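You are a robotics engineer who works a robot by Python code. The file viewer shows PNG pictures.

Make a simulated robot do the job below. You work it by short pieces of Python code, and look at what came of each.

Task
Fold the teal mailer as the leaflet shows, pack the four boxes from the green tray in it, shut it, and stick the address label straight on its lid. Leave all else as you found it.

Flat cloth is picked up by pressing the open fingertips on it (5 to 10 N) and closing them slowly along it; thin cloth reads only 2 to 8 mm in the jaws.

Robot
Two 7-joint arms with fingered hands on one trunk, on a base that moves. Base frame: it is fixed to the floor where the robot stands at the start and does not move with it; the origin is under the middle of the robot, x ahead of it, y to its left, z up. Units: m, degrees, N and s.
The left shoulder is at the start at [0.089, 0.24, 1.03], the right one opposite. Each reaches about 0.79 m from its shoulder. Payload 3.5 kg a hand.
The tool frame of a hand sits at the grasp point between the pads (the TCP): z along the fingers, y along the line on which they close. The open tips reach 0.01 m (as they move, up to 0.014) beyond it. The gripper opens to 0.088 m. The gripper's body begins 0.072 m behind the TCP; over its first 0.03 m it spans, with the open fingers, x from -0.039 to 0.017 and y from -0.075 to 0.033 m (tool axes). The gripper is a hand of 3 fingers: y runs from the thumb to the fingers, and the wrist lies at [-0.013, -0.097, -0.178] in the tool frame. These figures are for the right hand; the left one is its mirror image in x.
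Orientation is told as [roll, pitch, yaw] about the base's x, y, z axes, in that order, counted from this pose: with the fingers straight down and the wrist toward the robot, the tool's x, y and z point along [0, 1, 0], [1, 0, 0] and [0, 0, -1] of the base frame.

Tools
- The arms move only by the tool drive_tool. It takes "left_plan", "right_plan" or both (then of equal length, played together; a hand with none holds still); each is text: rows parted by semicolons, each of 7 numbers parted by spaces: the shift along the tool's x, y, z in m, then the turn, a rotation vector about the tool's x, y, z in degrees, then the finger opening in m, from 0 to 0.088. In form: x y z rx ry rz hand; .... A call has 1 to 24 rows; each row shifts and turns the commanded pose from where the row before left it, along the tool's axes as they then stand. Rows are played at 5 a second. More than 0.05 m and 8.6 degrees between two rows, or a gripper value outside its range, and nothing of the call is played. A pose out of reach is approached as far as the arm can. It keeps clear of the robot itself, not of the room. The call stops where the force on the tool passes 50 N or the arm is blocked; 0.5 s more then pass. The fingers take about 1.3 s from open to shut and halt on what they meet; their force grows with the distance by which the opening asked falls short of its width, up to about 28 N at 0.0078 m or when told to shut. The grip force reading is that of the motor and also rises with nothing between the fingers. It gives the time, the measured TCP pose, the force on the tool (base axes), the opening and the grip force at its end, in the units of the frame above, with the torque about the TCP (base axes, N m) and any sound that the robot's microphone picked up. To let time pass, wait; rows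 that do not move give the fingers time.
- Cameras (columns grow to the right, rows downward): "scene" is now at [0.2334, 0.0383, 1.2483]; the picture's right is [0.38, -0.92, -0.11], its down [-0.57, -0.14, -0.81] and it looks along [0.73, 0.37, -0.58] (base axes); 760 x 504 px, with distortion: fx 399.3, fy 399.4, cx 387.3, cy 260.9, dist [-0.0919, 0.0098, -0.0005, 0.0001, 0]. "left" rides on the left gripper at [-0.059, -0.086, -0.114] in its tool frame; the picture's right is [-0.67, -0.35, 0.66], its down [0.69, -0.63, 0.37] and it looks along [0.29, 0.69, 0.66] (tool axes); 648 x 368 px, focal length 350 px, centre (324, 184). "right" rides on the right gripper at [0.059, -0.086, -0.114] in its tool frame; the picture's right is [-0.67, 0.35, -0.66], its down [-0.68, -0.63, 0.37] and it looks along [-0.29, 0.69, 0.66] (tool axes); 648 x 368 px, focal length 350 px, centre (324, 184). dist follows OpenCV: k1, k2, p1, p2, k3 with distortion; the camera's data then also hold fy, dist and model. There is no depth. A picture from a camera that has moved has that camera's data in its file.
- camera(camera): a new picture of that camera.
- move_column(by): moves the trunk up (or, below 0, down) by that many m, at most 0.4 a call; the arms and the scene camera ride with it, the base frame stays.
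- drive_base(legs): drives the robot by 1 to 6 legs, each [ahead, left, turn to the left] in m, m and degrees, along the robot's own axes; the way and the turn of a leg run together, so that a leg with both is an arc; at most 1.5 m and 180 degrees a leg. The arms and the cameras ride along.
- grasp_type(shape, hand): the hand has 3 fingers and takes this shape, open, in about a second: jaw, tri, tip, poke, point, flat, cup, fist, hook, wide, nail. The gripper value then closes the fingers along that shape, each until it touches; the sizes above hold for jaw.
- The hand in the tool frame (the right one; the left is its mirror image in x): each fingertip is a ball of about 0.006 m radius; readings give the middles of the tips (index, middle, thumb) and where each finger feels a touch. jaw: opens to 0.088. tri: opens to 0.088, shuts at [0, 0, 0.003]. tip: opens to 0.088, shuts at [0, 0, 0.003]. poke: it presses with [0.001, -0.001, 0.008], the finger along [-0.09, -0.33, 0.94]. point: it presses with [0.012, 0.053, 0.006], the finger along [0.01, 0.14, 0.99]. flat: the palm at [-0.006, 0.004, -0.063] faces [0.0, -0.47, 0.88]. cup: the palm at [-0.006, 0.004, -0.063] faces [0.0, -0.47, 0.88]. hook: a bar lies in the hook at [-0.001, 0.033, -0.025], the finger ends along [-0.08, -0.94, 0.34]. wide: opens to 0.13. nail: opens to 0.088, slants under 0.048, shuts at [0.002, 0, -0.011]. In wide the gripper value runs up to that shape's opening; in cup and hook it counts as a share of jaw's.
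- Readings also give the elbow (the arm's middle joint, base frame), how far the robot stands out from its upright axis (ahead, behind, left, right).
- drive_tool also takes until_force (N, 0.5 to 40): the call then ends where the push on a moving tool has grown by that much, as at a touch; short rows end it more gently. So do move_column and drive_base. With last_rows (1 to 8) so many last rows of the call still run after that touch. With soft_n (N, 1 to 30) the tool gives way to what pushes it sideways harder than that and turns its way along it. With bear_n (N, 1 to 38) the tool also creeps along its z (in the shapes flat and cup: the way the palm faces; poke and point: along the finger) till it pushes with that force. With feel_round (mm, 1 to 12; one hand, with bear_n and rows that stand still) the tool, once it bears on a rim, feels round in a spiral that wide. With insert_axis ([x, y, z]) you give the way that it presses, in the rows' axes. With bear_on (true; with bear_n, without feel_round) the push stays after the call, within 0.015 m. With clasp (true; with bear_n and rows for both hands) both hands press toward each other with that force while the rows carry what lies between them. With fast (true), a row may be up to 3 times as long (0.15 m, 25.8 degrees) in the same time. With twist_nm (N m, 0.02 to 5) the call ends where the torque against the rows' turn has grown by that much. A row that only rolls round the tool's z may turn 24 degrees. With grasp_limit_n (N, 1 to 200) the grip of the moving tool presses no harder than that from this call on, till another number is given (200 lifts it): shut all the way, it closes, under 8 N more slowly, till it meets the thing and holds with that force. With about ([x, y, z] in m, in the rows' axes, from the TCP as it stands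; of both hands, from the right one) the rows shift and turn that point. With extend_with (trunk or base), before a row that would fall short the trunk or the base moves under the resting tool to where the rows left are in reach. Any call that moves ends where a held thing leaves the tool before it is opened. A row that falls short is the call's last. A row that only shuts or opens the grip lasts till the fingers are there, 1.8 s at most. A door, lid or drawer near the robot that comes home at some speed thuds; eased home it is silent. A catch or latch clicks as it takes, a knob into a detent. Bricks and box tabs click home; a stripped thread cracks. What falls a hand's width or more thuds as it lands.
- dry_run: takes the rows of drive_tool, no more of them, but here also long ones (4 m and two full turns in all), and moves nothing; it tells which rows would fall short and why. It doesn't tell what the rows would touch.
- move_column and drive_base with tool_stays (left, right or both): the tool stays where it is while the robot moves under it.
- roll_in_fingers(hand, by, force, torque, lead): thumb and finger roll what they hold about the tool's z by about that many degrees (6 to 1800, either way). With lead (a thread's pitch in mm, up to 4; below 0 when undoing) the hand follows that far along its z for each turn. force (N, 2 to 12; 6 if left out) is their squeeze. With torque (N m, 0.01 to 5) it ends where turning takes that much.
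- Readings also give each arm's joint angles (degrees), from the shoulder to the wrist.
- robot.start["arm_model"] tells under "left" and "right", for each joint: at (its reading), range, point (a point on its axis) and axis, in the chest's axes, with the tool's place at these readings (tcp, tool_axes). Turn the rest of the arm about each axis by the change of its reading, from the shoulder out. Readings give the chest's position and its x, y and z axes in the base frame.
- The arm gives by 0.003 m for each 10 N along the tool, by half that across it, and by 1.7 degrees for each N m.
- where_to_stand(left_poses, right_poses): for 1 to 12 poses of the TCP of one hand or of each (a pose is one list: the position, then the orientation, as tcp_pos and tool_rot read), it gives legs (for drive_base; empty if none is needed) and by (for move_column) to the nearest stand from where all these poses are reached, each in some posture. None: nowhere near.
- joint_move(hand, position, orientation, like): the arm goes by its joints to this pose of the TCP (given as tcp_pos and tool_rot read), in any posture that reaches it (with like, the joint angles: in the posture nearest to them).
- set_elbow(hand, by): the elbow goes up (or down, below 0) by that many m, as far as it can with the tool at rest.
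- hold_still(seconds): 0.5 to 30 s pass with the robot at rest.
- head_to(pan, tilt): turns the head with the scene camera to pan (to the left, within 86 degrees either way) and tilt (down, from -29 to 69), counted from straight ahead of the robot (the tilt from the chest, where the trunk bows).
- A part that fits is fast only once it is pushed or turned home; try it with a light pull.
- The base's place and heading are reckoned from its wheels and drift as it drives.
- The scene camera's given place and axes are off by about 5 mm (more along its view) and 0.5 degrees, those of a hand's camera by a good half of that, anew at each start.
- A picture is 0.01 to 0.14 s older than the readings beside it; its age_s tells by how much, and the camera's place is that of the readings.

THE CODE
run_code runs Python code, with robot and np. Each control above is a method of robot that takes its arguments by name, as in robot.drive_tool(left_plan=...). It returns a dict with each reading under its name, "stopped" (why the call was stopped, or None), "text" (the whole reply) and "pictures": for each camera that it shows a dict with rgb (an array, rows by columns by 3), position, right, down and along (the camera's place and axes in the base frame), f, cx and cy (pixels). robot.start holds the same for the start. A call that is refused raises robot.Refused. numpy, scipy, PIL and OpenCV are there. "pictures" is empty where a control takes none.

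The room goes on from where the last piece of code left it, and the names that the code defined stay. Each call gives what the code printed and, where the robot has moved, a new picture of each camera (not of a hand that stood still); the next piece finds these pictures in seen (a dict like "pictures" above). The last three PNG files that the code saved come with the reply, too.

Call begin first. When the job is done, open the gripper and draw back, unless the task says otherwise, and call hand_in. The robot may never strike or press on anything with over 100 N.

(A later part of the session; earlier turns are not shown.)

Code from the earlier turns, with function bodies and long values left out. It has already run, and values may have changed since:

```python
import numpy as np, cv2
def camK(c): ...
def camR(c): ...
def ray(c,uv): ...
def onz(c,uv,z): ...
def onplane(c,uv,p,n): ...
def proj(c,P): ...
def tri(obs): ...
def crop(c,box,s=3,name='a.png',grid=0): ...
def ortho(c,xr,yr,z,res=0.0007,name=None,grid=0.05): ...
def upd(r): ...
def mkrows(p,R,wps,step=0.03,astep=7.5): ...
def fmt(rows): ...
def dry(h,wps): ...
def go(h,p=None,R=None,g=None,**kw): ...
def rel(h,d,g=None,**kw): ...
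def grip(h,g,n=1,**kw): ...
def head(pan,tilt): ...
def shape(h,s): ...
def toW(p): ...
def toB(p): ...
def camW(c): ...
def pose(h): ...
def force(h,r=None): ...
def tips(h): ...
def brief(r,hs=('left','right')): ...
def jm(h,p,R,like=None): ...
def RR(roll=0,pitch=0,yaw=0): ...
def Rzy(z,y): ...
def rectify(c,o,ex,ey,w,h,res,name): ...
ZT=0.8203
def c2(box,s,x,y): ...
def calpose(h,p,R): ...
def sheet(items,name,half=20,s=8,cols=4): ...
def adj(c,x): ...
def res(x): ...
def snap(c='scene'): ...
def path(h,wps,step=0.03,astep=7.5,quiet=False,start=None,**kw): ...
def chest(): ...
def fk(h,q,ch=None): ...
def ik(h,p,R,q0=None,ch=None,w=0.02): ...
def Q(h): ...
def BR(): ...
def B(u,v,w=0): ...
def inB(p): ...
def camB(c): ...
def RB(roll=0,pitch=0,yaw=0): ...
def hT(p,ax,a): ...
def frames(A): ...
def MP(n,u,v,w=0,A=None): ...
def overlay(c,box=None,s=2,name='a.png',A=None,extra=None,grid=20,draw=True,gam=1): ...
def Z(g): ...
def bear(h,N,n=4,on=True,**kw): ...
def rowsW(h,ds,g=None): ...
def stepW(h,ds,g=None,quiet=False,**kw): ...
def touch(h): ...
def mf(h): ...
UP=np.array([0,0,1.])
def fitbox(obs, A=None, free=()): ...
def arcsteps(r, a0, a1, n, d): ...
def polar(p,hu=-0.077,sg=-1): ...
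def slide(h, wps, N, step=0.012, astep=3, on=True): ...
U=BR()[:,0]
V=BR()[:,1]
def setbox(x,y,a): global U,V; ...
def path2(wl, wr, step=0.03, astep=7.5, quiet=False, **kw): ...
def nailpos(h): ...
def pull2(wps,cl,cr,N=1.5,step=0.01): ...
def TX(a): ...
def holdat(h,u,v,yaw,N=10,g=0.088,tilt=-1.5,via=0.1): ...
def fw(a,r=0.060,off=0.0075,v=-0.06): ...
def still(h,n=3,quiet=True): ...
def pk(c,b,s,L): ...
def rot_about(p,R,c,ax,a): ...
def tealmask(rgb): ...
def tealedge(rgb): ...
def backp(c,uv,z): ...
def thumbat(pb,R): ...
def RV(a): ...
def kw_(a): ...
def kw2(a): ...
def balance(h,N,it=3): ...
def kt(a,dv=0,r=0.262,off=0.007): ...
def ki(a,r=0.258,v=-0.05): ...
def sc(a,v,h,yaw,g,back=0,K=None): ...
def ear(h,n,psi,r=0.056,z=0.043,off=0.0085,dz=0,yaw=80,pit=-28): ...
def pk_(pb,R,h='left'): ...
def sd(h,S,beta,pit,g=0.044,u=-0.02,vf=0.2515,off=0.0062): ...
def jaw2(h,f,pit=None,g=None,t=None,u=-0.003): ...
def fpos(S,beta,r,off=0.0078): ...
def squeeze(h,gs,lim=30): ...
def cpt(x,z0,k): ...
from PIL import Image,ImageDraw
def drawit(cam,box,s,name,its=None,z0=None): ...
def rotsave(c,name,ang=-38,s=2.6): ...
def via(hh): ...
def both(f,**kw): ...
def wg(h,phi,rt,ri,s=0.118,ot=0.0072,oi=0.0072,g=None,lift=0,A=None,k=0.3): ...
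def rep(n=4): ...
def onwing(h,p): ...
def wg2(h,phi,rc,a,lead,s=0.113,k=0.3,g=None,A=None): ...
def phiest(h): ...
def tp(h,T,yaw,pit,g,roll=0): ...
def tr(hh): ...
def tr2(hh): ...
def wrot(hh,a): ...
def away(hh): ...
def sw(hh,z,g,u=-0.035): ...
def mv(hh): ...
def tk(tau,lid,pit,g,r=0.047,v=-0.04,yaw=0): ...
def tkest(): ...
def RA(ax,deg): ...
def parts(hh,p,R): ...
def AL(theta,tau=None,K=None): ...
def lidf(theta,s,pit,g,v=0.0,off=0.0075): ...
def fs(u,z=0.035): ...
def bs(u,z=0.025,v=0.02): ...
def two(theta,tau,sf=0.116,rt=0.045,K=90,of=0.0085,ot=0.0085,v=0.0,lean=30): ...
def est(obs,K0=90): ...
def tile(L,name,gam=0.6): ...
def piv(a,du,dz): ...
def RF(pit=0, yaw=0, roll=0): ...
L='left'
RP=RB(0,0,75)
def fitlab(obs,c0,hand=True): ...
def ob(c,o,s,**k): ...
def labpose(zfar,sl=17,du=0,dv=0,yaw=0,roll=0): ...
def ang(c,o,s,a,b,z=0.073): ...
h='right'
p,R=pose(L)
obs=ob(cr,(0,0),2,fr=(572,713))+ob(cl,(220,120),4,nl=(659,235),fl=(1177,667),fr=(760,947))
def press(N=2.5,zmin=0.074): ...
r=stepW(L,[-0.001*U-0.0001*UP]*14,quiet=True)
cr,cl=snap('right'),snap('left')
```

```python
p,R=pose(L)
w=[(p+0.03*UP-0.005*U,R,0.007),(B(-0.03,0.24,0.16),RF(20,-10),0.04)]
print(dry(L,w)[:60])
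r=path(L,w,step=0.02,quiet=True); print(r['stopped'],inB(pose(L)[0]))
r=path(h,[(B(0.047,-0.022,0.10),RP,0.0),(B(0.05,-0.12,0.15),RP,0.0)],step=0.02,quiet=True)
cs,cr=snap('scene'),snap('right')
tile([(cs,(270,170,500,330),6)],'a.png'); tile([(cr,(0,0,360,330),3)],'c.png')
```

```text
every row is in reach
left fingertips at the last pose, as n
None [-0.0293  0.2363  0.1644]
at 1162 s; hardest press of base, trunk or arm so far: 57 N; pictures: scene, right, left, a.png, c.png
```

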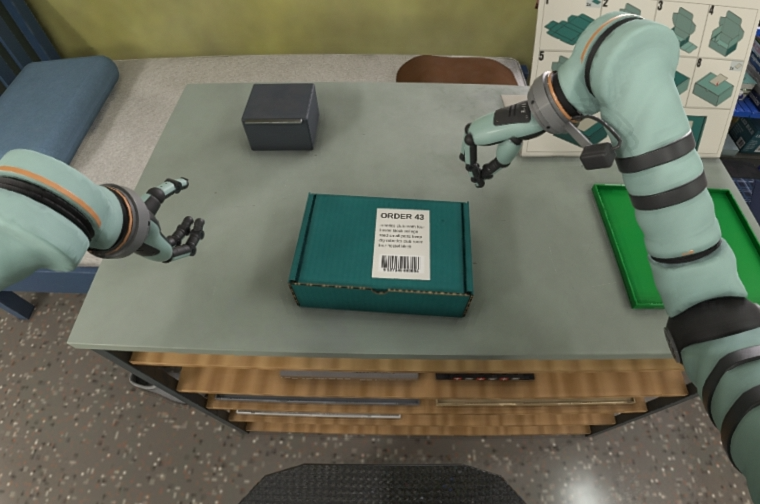

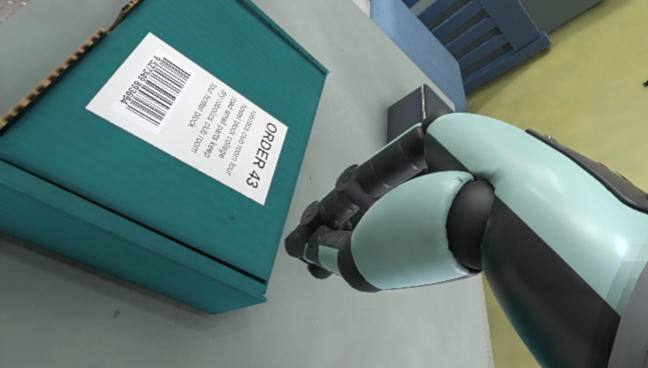

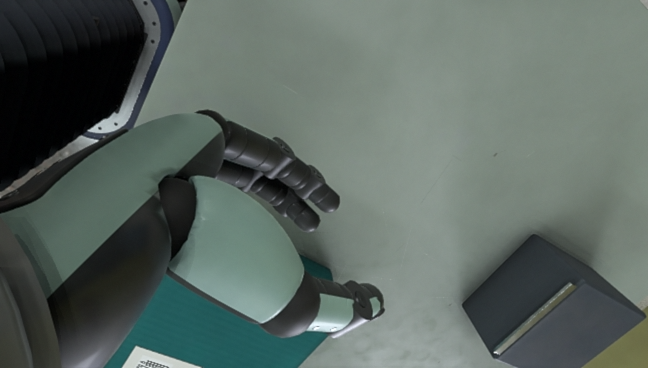

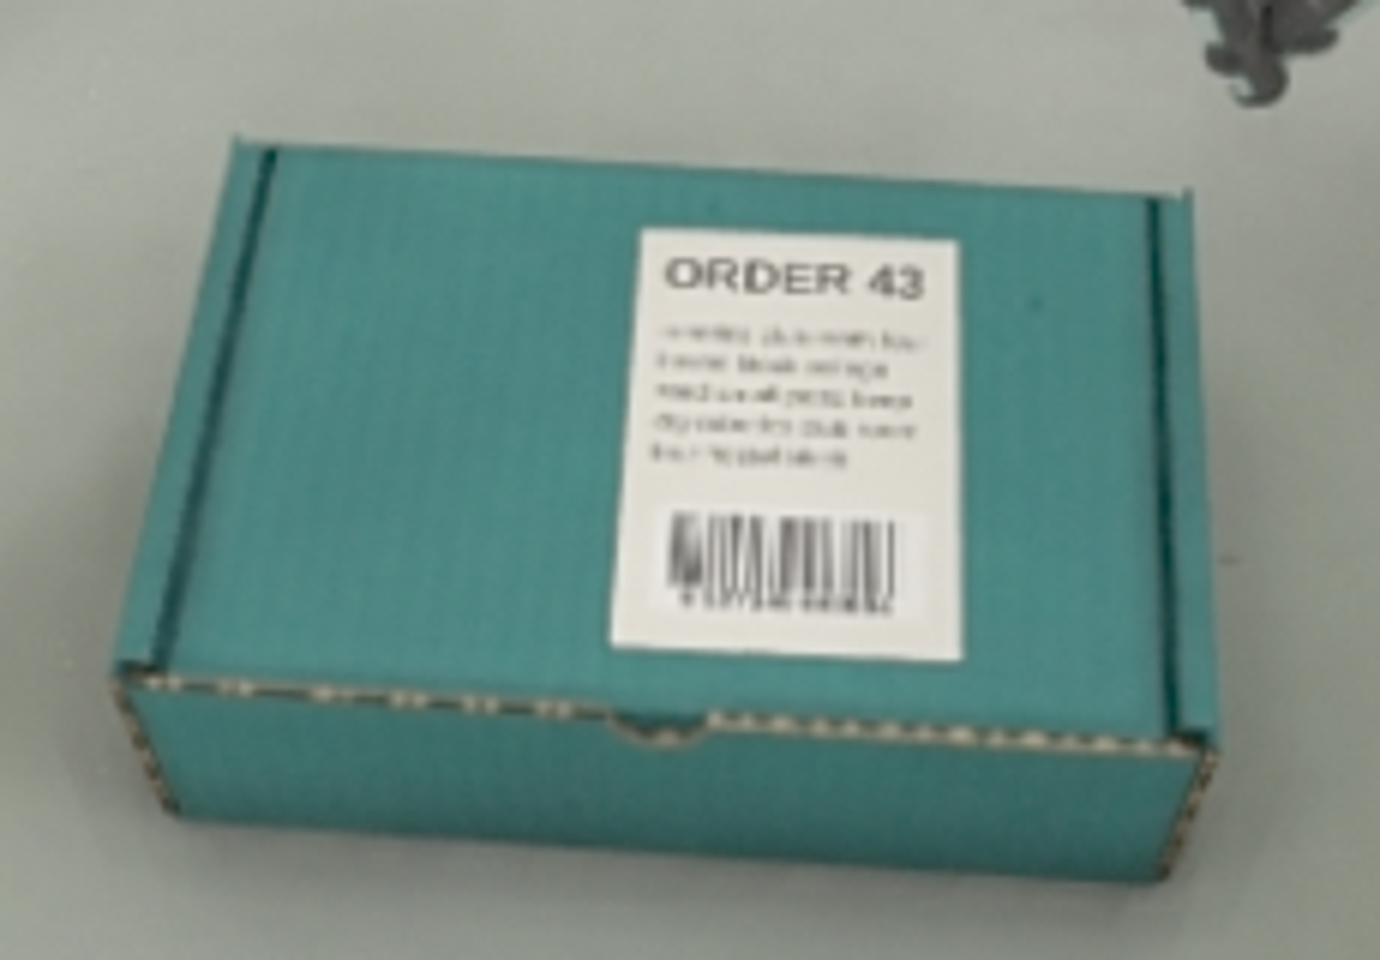

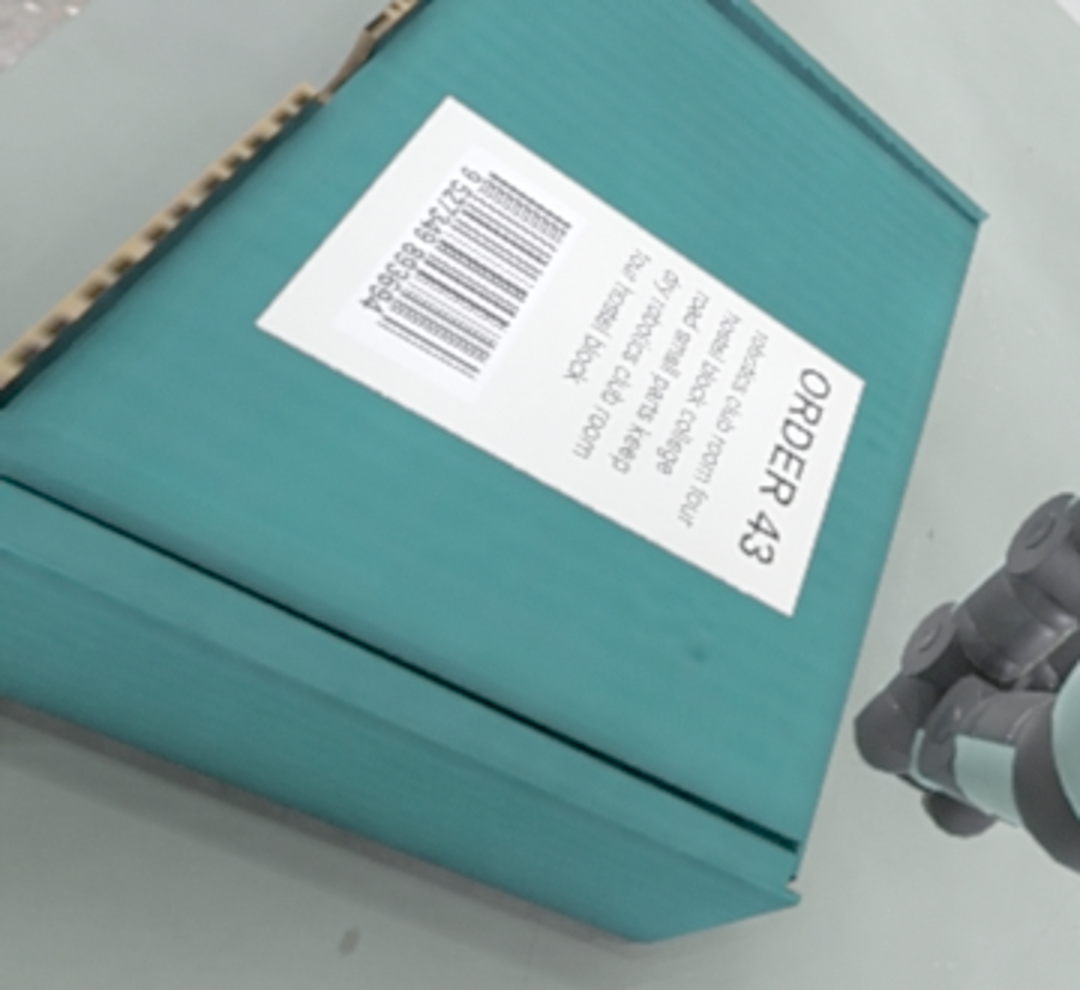

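```python
def meas(cs,cr,S,Rr):
    print('scene left',ang(cs,(270,170),6,S['nl'],S['fl'],0.072),'right',ang(cs,(270,170),6,S['nr'],S['fr'],0.072))
    print('right cam',ang(cr,(0,0),3,Rr['nl'],Rr['fl'],0.072),ang(cr,(0,0),3,Rr['nr'],Rr['fr'],0.072))
S=dict(fl=(641,227),fr=(959,240),nr=(964,660),nl=(610,644)); Rr=dict(nl=(449,95),fl=(866,382),fr=(793,617),nr=(255,323))
meas(cs,cr,S,Rr)
print('gapL',ang(cs,(270,170),6,(160,668),(270,152),0.072),'gapR',ang(cs,(270,170),6,(1173,730),(1152,202),0.072),'r gap',ang(cr,(0,0),3,(0,476),(797,847),0.072))
_=fitlab(ob(cs,(270,170),6,**S)+ob(cr,(0,0),3,**Rr),B(0,-0.02,0.072))
def dab(u,v,N=7):
    path(h,[(B(u,v,0.092),RP,0.0)],step=0.02,quiet=True)
    import io,contextlib
    with contextlib.redirect_stdout(io.StringIO()):
        r=path(h,[(B(u,v,0.073),RP,0.0)],step=0.0015,until_force=N-2,quiet=True)
        r2=bear(h,N,5,False)
    print((u,v),bool(r['stopped']),np.round(mf(h),1),[round(float(inB(t)[2]),4) for t in tips(h)],[l for l in (r['text']+r2['text']).split('\n') if 'sound' in l.lower()])
    stepW(h,[0.006*UP]*2,quiet=True)
path(h,[(B(0.0,-0.022,0.11),RP,0.0)],step=0.02,quiet=True)
dab(-0.002,-0.022)
cr2=snap('right'); tile([(cr2,(0,0,648,368),2)],'c.png')
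```

```text
scene left (array([-0.0604,  0.0122,  0.072 ]), array([0.0571, 0.0155, 0.072 ]), 1.63) right (array([-0.0589, -0.0645,  0.072 ]), array([ 0.0587, -0.0618,  0.072 ]), 1.3)
right cam (array([-0.057 ,  0.0107,  0.072 ]), array([0.0584, 0.0169, 0.072 ]), 3.1) (array([-0.0555, -0.0652,  0.072 ]), array([ 0.0601, -0.0606,  0.072 ]), 2.25)
gapL (array([-0.0735,  0.1088,  0.072 ]), array([0.0749, 0.1102, 0.072 ]), 0.51) gapR (array([-0.0729, -0.1093,  0.072 ]), array([ 0.0745, -0.1093,  0.072 ]), 0.01) r gap (array([-0.0663, -0.1099,  0.072 ]), array([ 0.0774, -0.1091,  0.072 ]), 0.29)
centre B [ 0.0008 -0.0242  0.0713] roll,pitch,yaw (box) [-0.16 -1.87  1.17] res [ 0.1 -0.7 -0.1 -0.8 -0.6 -1.1 -0.4 -0.9 -0.2  0.2 -0.6 -0.1 -0.6 -0.3 -0.4  0.3]
{'nl': [-0.0575, 0.0131, 0.0694], 'nr': [-0.0559, -0.0639, 0.0696], 'fr': [0.059, -0.0615, 0.0733], 'fl': [0.0574, 0.0154, 0.0731]}
(-0.002, -0.022) True [0.6 0.1 6. ] [0.0787, 0.0788, 0.0796] []
at 1170 s; hardest press of base, trunk or arm so far: 57 N; pictures: scene, right, c.png
```

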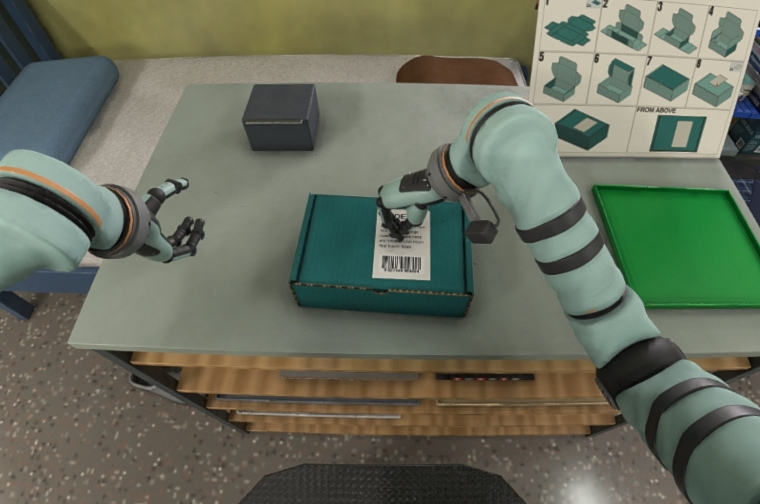

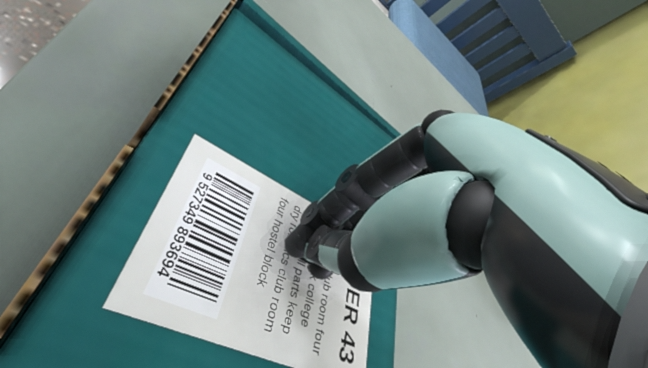

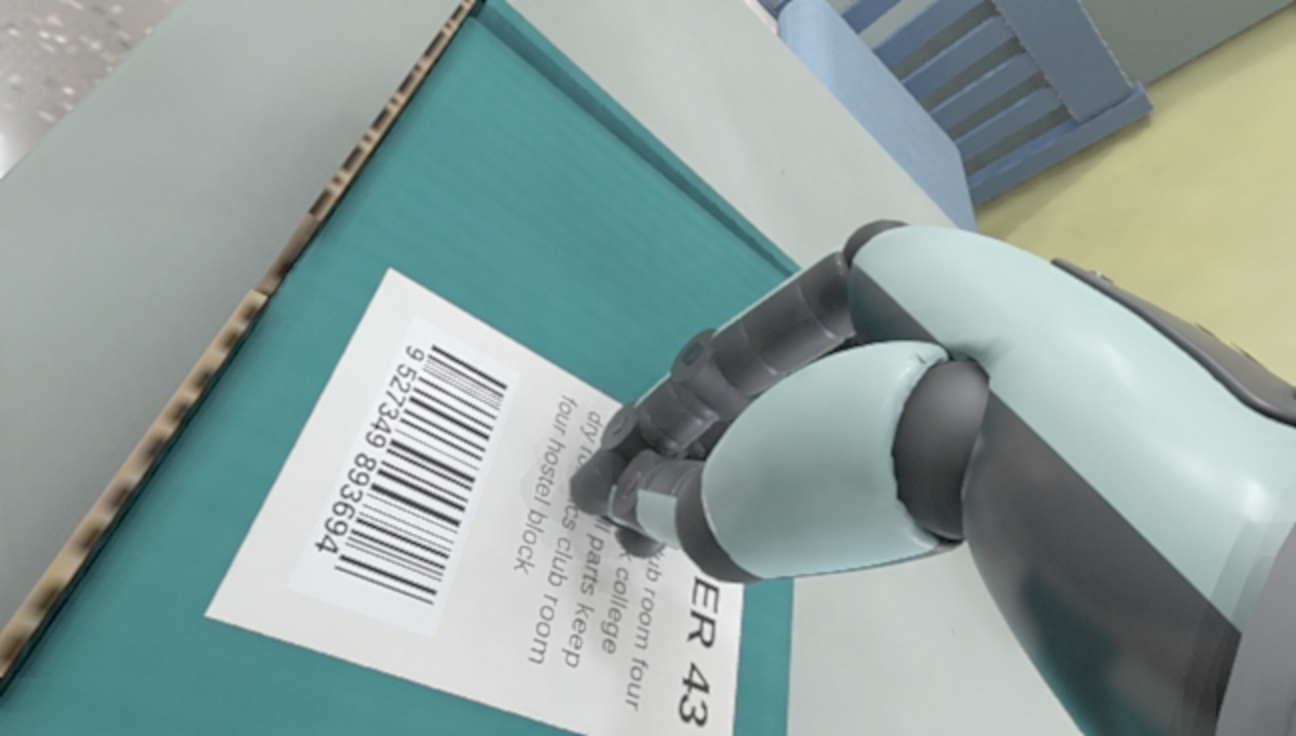

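```python
for u,v in [(0.04,-0.022),(0.042,0.002),(0.042,-0.048),(0.0,-0.05),(0.0,0.001),(-0.043,0.0),(-0.043,-0.025),(-0.043,-0.05),(-0.002,-0.024)]:
    dab(u,v,9)
r=path(h,[(B(0.0,-0.024,0.11),RP,0.0),(B(0.05,-0.12,0.15),RP,0.0)],step=0.02,quiet=True)
cs,cr=snap('scene'),snap('right')
tile([(cs,(270,170,500,330),6)],'a.png'); tile([(cr,(0,0,360,330),3)],'c.png')
```

```text
(0.04, -0.022) True [0.4 0.2 7.8] [0.0805, 0.0798, 0.0814] []
(0.042, 0.002) True [0.8 1.  7.1] [0.0813, 0.0806, 0.0812] []
(0.042, -0.048) True [ 0.4 -0.9  7.2] [0.0808, 0.0801, 0.0807] []
(0.0, -0.05) True [0.7 0.2 7.3] [0.0798, 0.0792, 0.0796] []
(0.0, 0.001) True [0.8 0.  7.5] [0.079, 0.0784, 0.0789] []
(-0.043, 0.0) True [0.7 0.2 7.5] [0.0783, 0.0777, 0.0782] []
(-0.043, -0.025) True [ 0.1 -0.2  7.5] [0.0774, 0.0769, 0.0773] []
(-0.043, -0.05) True [1.1 0.3 7.9] [0.078, 0.0774, 0.0778] []
(-0.002, -0.024) True [0.6 0.2 7.6] [0.0798, 0.0792, 0.0797] []
at 1226 s; hardest press of base, trunk or arm so far: 57 N; pictures: scene, right, a.png, c.png
```

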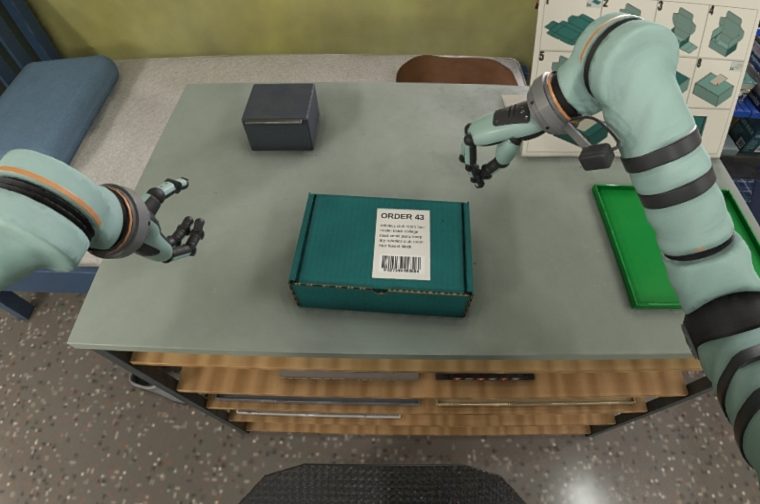

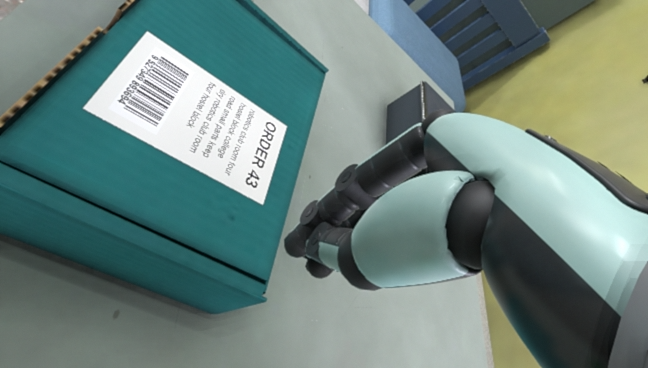

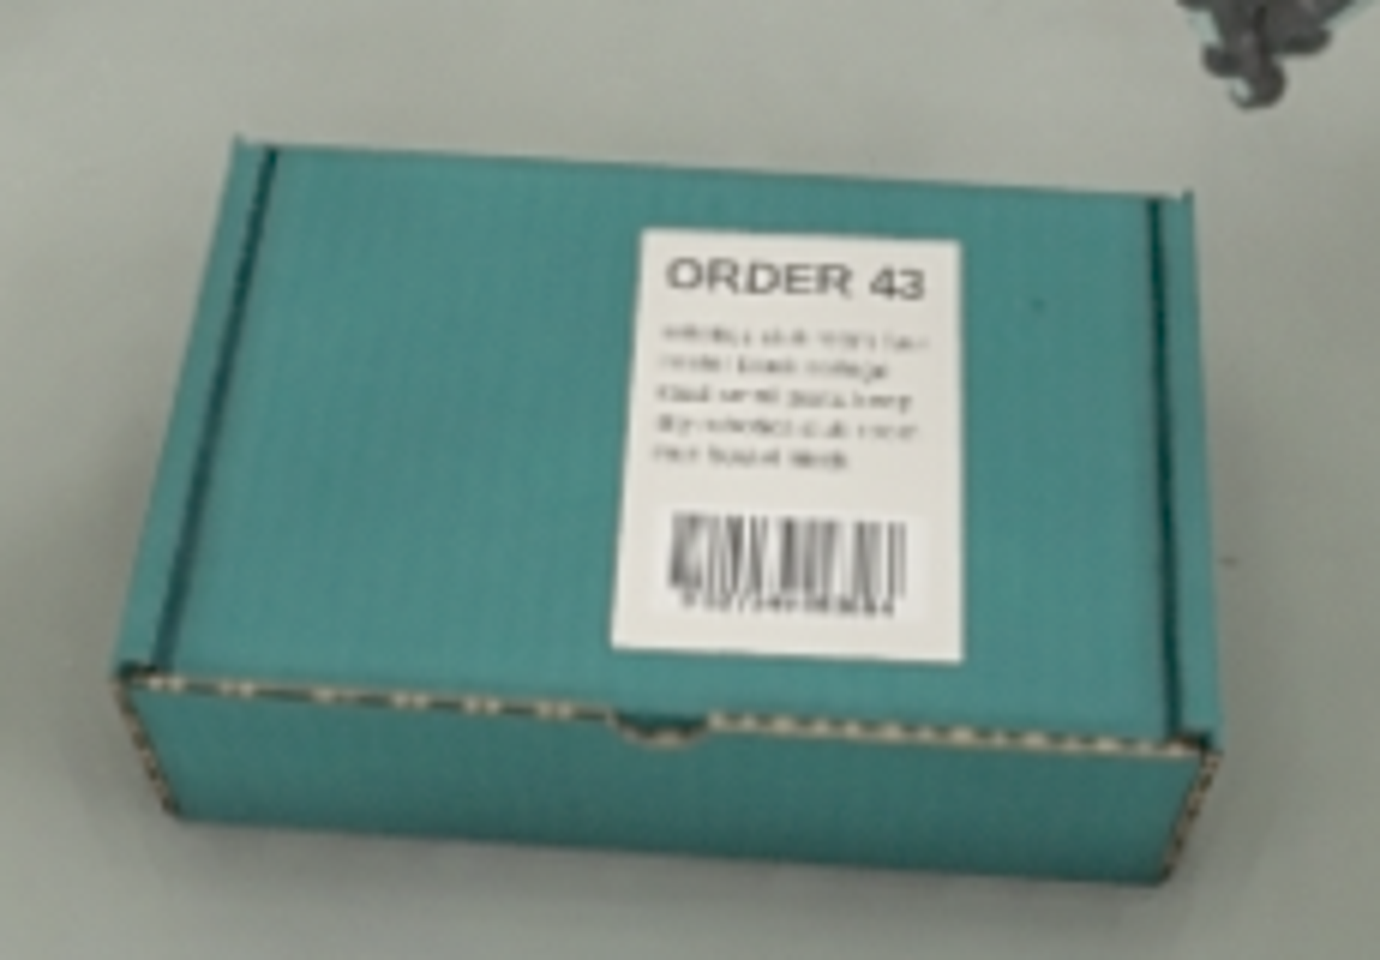

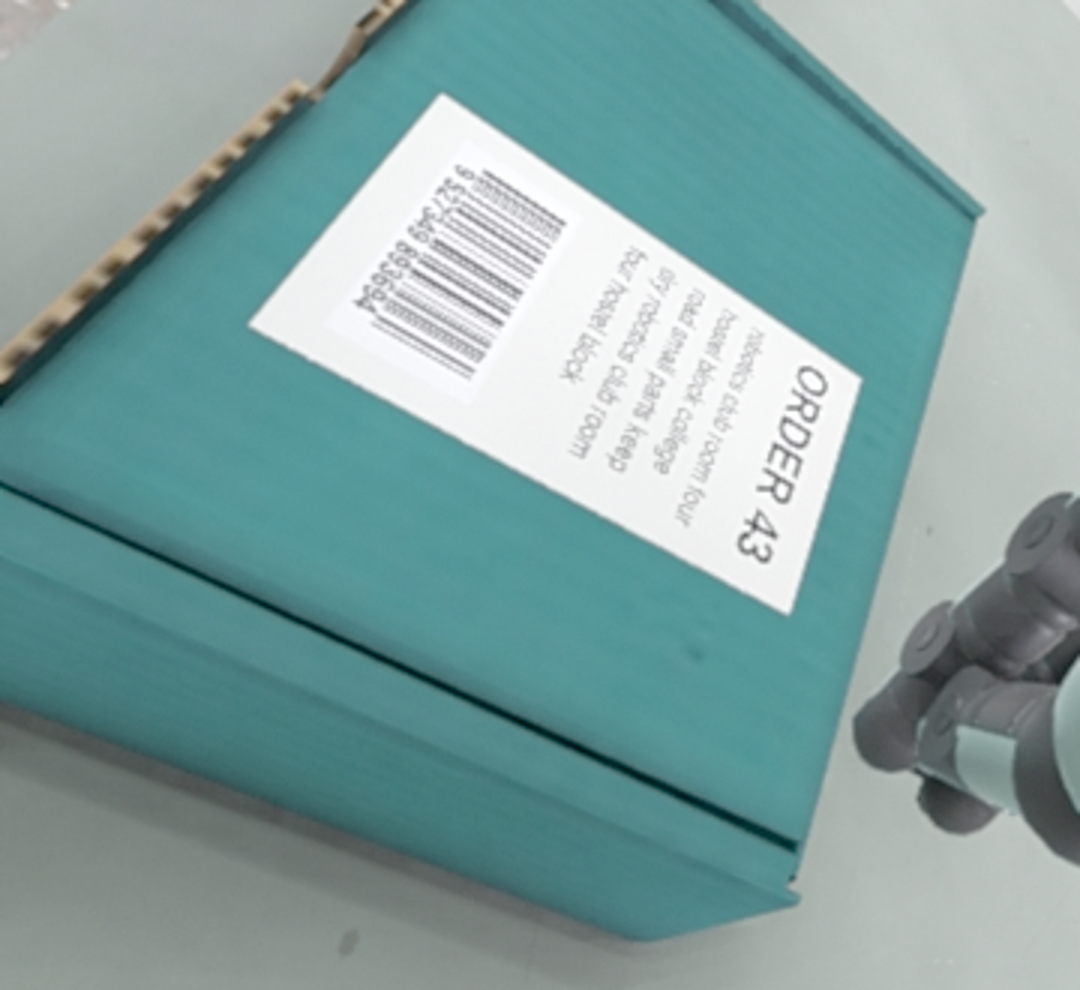

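```python
csA=cs
path(h,[(B(-0.04,-0.035,0.11),RP,0.0),(B(-0.04,-0.035,0.09),RP,0.0)],step=0.02,quiet=True)
r=path(h,[(B(-0.04,-0.035,0.073),RP,0.0)],step=0.001,until_force=1.5,quiet=True)
r=bear(h,2,4,False)
r=stepW(h,[0.001*V]*7+[0*V]*2,quiet=True,bear_n=2); print(np.round(mf(h),2),inB(pose(h)[0]))
stepW(h,[0.006*UP]*3,quiet=True)
r=path(h,[(B(0.05,-0.12,0.15),RP,0.0)],step=0.02,quiet=True)
cs,cr=snap('scene'),snap('right')
tile([(cs,(270,170,500,330),6)],'a.png'); tile([(cr,(0,0,360,330),3)],'c.png')
```

```text
t=1231.8 stop=stopped in row 15 (right hand): the force on the tool changed by as much as was asked; the commanded pose now lies on the row's line, as far along as the tool got
 R p=[0.4734 0.0593 0.8991] rot=[ 0.1 -0.2 72.1] F=[-0.4  0.1 -0.6] T=[-0.    0.02 -0.04] gap=0.0001 gf=27.7
  right joints allow a turn about the tool's z of: [90.0, -260.0]
  hardest press of base, trunk or arm so far: 57 N
  stops so far: 1
  stopped in row 15 (right hand): the force on the tool changed by as much as was asked; the commanded pose now lies on the row's line, as far along as the tool got
t=1232.8 stop=None
 R p=[0.4733 0.0596 0.8987] rot=[ 0.  -0.2 72.1] F=[-0.4  0.1  1.5] T=[-0.02 -0.02 -0.01] gap=0.0001 gf=27.6
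  left_mean force: [-0.21, -0.2, 0.01]
  right_mean force: [-0.08, 0.08, 2.04]
  right joints allow a turn about the tool's z of: [90.0, -260.0]
  hardest press of base, trunk or arm so far: 57 N
  stops so far: 1
[-0.28 -0.37  2.12] [-0.0406 -0.0277  0.0785]
at 1238 s; hardest press of base, trunk or arm so far: 57 N; pictures: scene, a.png, c.png
```

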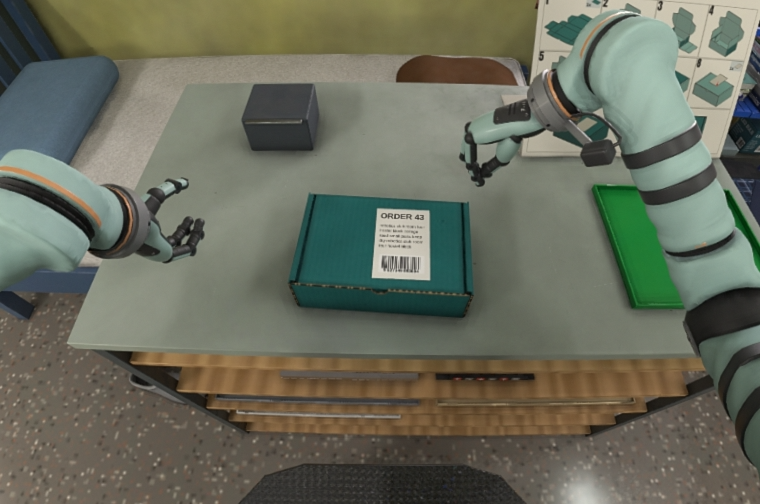

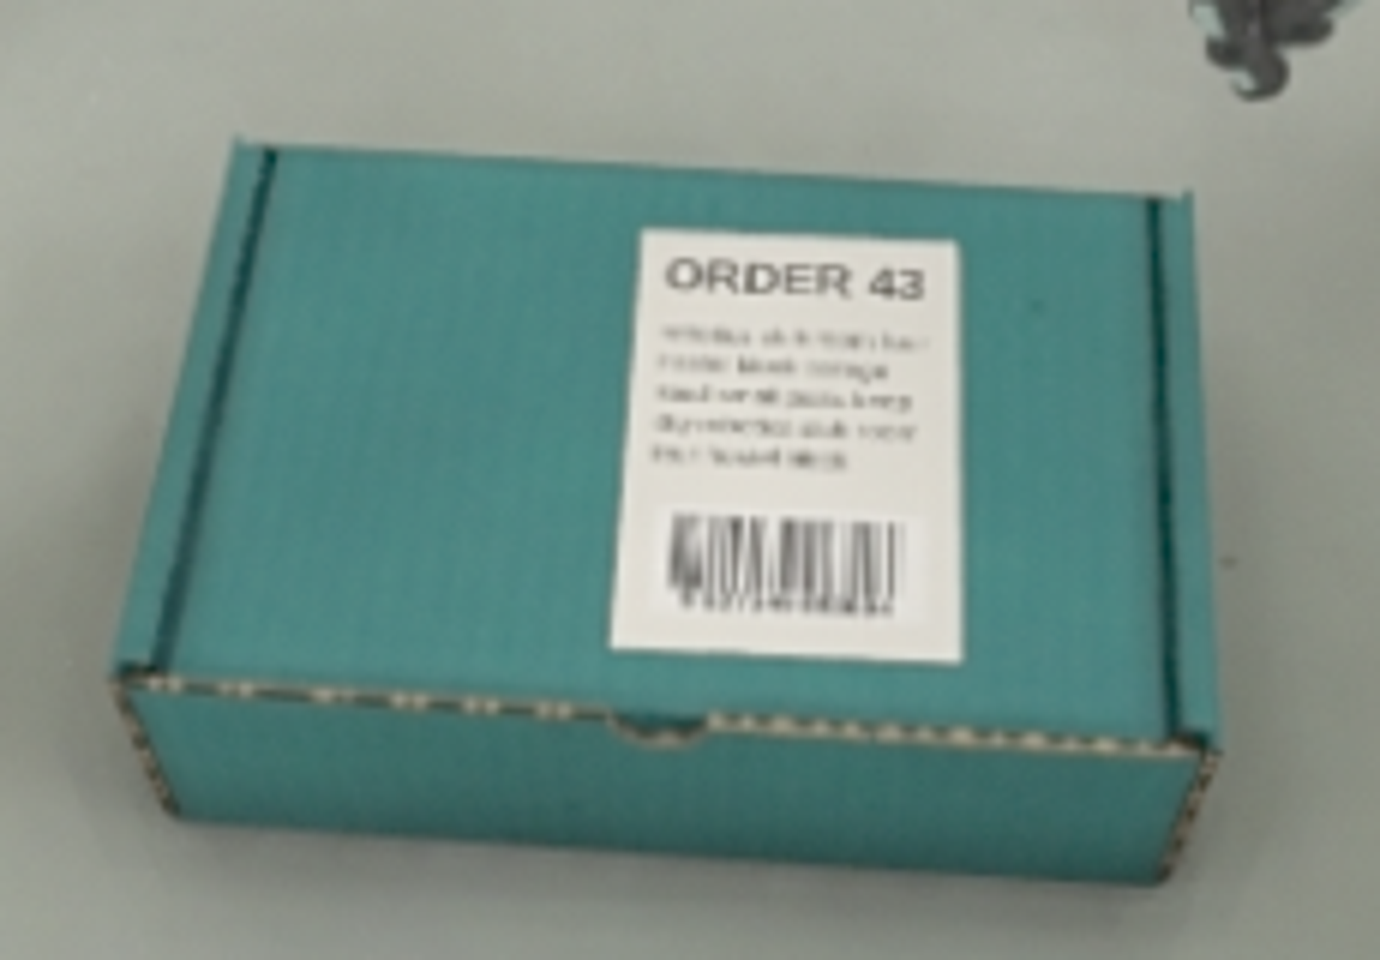

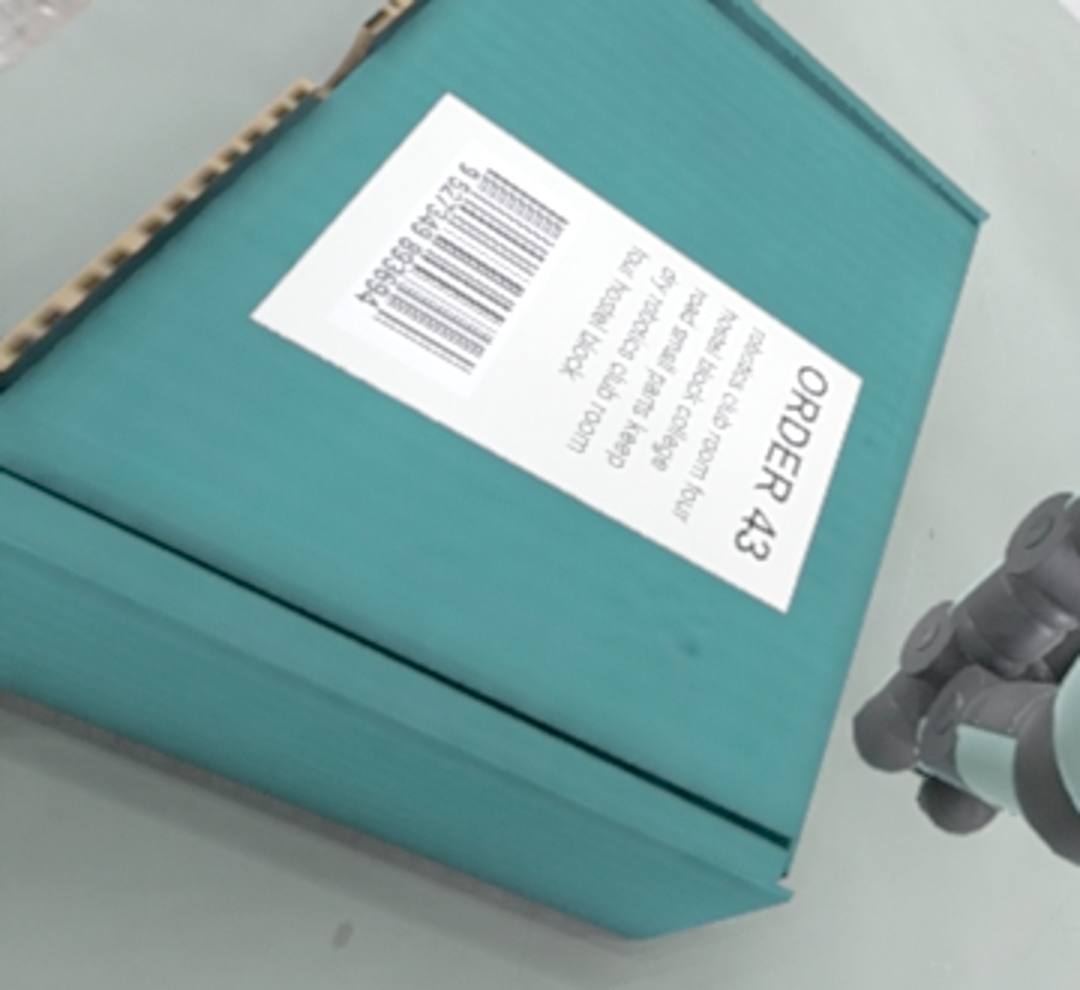

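```python
import io,contextlib
def wipe(u0,u1,v,N=4.5):
    with contextlib.redirect_stdout(io.StringIO()):
        path(h,[(B(u0,v,0.092),RP,0.0)],step=0.02,quiet=True)
        path(h,[(B(u0,v,0.073),RP,0.0)],step=0.0015,until_force=3,quiet=True)
        bear(h,N,3,False)
        n=12; r=stepW(h,[(u1-u0)/n*U]*n,quiet=True,bear_n=N)
    print((u0,u1,v),r['stopped'],[l for l in r['text'].split('\n') if 'force' in l.lower()][:3],np.round(mf(h),2),inB(pose(h)[0]).round(4))
    stepW(h,[0.006*UP]*2,quiet=True)
path(h,[(B(0.04,-0.024,0.11),RP,0.0)],step=0.02,quiet=True)
wipe(0.0,0.044,-0.024)
cs=snap('scene'); tile([(cs,(270,170,500,330),6)],'a.png')
```

```text
Traceback (most recent call last):
  File "code194", line 11, in <module>
    wipe(0.0,0.044,-0.024)
    ~~~~^^^^^^^^^^^^^^^^^^
  File "code194", line 8, in wipe
    print((u0,u1,v),r['stopped'],[l for l in r['text'].split('\n') if 'force' in l.lower()][:3],np.round(mf(h),2),inB(pose(h)[0]).round(4))
                                                                                                ~~~~~~~~^^^^^^^^^
TypeError: unsupported operand type(s) for *: 'NoneType' and 'float'
at 1247 s; hardest press of base, trunk or arm so far: 57 N; pictures: scene, right
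```

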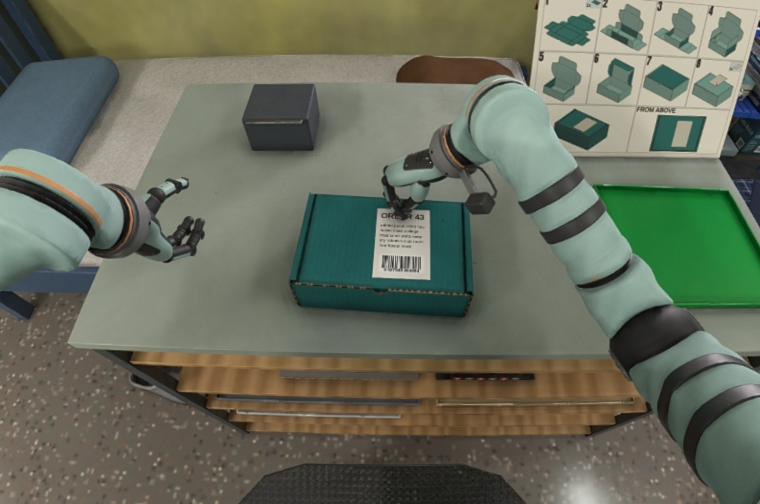

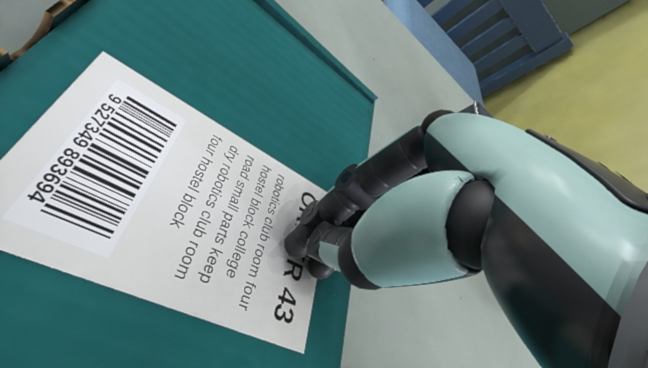

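```python
still(h,3); print(mf(h)); stepW(h,[0.006*UP]*2,quiet=True)
def wipe(u0,u1,v,N=4.5):
    with contextlib.redirect_stdout(io.StringIO()):
        path(h,[(B(u0,v,0.092),RP,0.0)],step=0.02,quiet=True)
        path(h,[(B(u0,v,0.073),RP,0.0)],step=0.0015,until_force=3,quiet=True)
        bear(h,N,3,False)
        n=int(abs(u1-u0)/0.004); r=stepW(h,[(u1-u0)/n*U]*n+[0*U]*2,quiet=True,bear_n=N)
    print((u0,u1,v),r['stopped'],np.round(mf(h),2),inB(pose(h)[0]).round(4))
    stepW(h,[0.006*UP]*2,quiet=True)
wipe(0.004,-0.046,-0.024)
wipe(-0.046,0.044,0.0)
wipe(0.044,-0.046,-0.049)
dab(-0.002,-0.024,13)
r=path(h,[(B(0.0,-0.024,0.11),RP,0.0),(B(0.05,-0.12,0.15),RP,0.0)],step=0.02,quiet=True)
cs,cr=snap('scene'),snap('right')
tile([(cs,(270,170,500,330),6)],'a.png'); tile([(cr,(0,0,360,330),3)],'c.png')
```

```text
[-2.16 -0.48  5.63]
(0.004, -0.046, -0.024) None [ 0.84 -0.23  3.13] [-0.0457 -0.0225  0.0789]
(-0.046, 0.044, 0.0) None [-1.92  0.53  4.85] [ 0.0458 -0.0033  0.0815]
(0.044, -0.046, -0.049) None [ 0.67 -0.08  3.73] [-0.0471 -0.0444  0.0777]
(-0.002, -0.024) True [ 1.1  0.9 10.7] [0.0786, 0.0779, 0.0799] []
at 1286 s; hardest press of base, trunk or arm so far: 57 N; pictures: scene, right, a.png, c.png
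```

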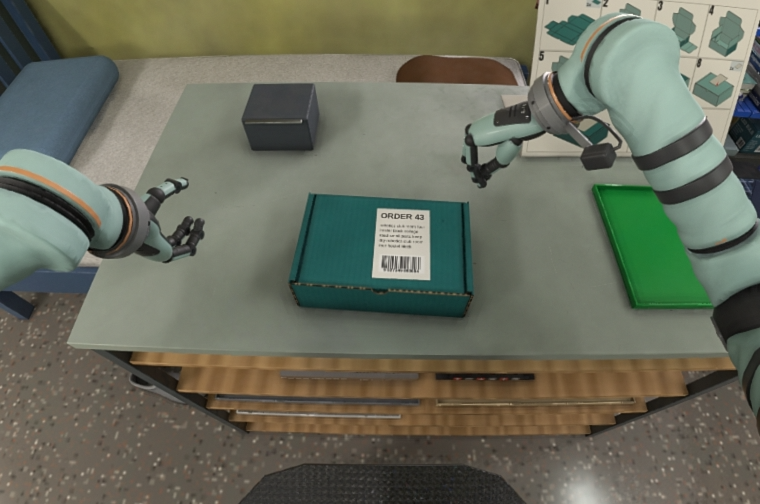

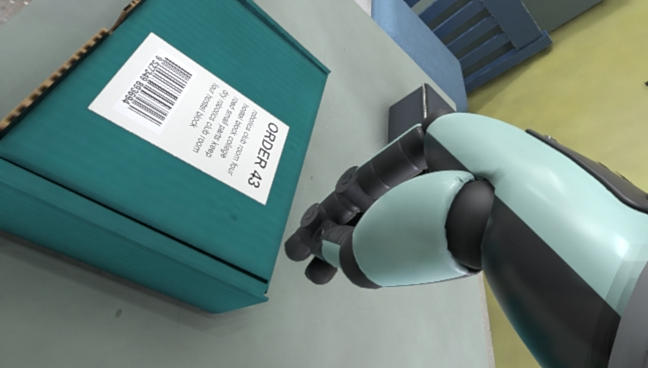

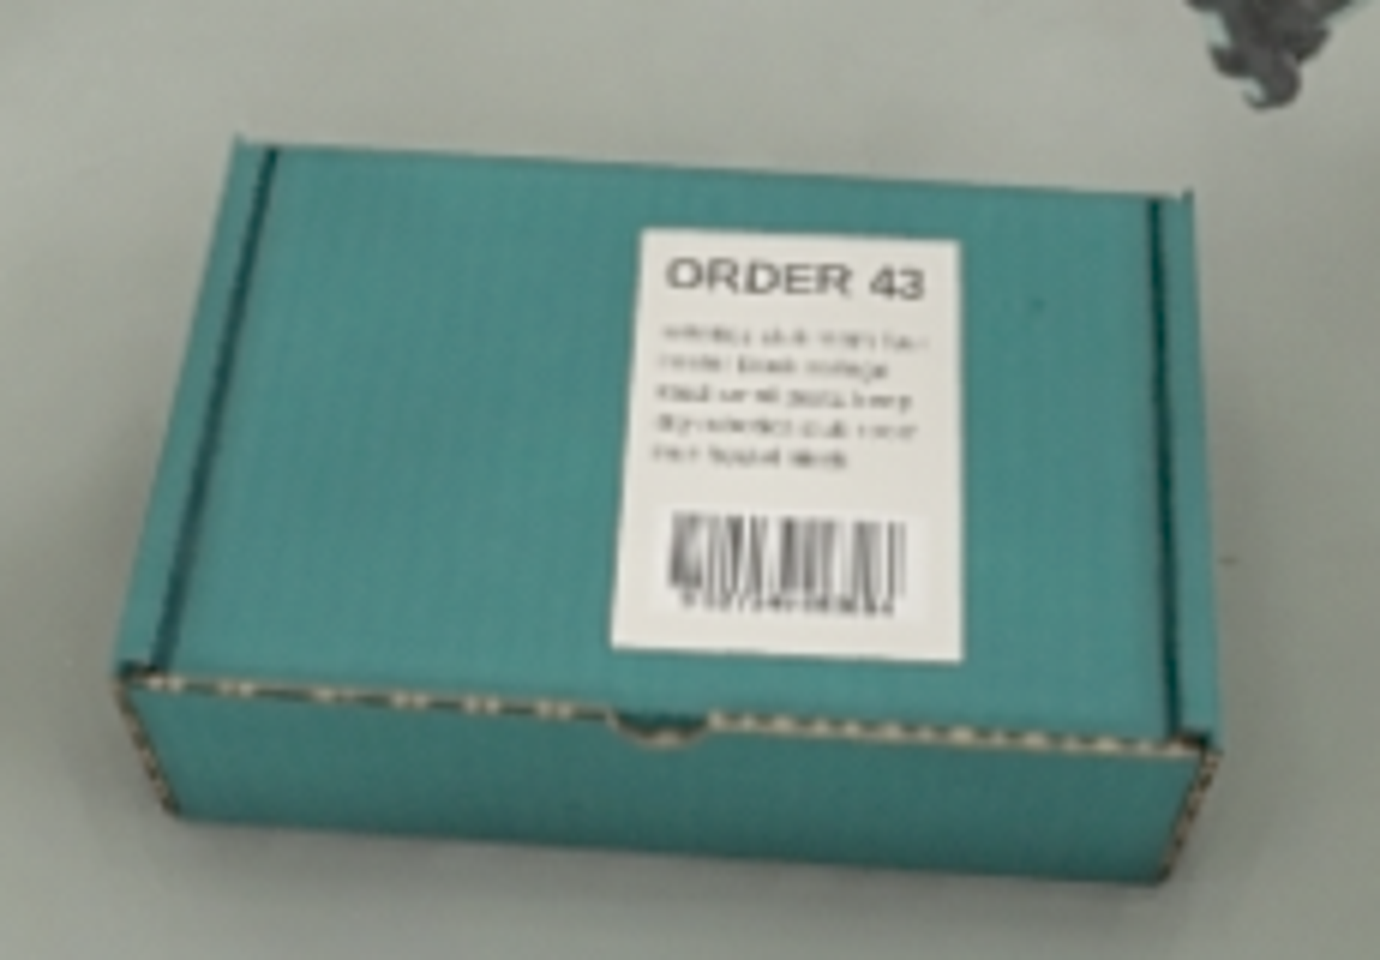

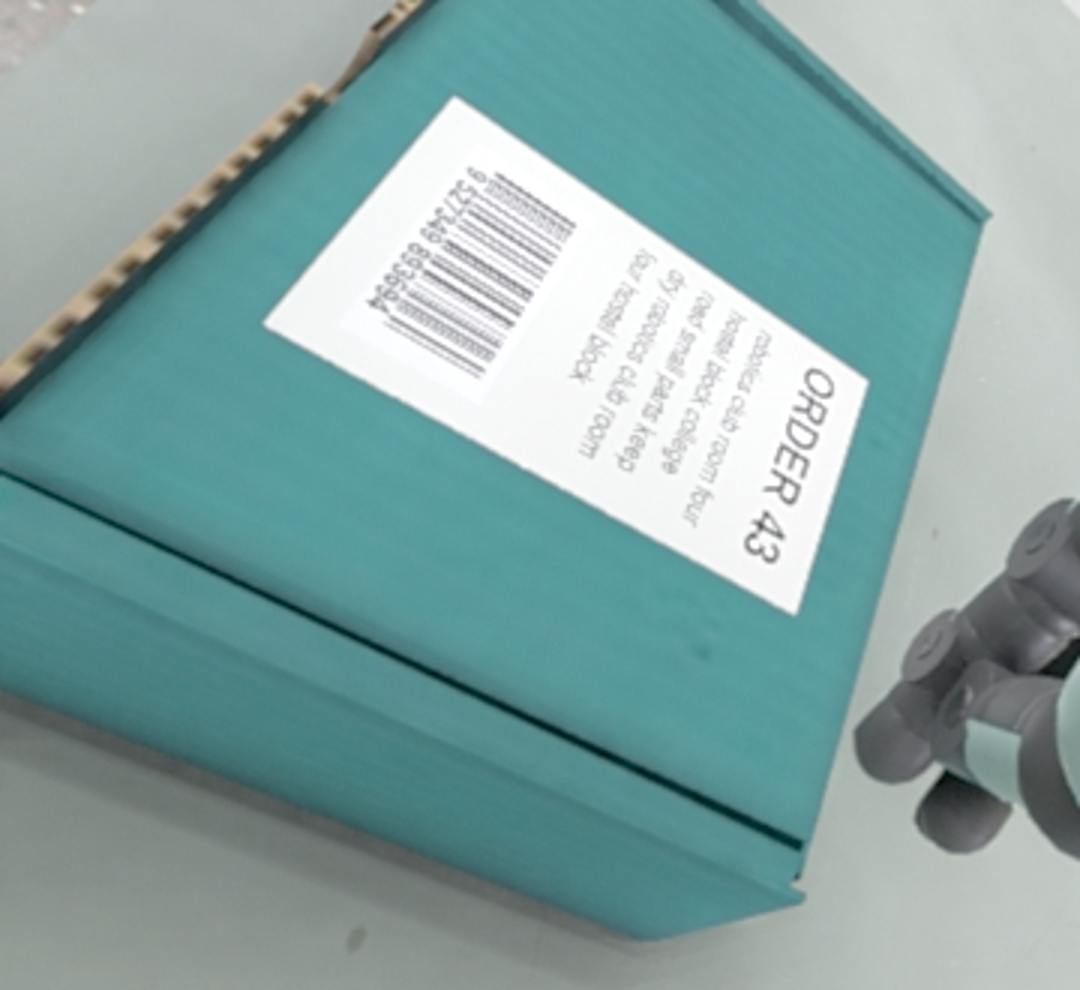

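```python
wr=[(B(0.04,-0.16,0.20),RP,0.088),(B(0.0,-0.26,0.24),RB(0,0,50),0.088)]
print(dry(h,wr)[:80])
r=path(h,wr,quiet=True); print(r['stopped'],inB(pose(h)[0]))
p,R=pose(L); wl=[(B(-0.03,0.29,0.23),R,0.088)]
print(dry(L,wl)[:80])
r=path(L,wl,quiet=True); print(r['stopped'],inB(pose(L)[0]))
r=upd(robot.hold_still(seconds=8)); rep()
cs=snap('scene')
tile([(cs,(270,170,500,330),5)],'a.png')
Image.fromarray(robot.start['pictures']['scene']['rgb']).save('b.png')
print('dispenser corner',onz(cs,c2((220,60),8,745,722),ZT))
```

```text
every row is in reach
right fingertips at the last pose, as now bent (base frame
None [-0.0042 -0.2574  0.2401]
every row is in reach
left fingertips at the last pose, as now bent (base frame)
None [-0.0305  0.2895  0.2302]
left F [-0.33  0.31  0.04] gap 0.0861 0.088 gf 0.1 tips [[-0.0449, 0.2963, 0.1834], [-0.0133, 0.2878, 0.2766]] touch []
right F [ 0.26 -0.04  0.04] gap 0.0879 0.088 gf 0.1 tips [[0.0221, -0.2155, 0.2383], [-0.0363, -0.297, 0.2379]] touch []
dispenser corner [0.7798 0.2311 0.8203]
at 1299 s; hardest press of base, trunk or arm so far: 57 N; pictures: scene, right, left, a.png, b.png
```

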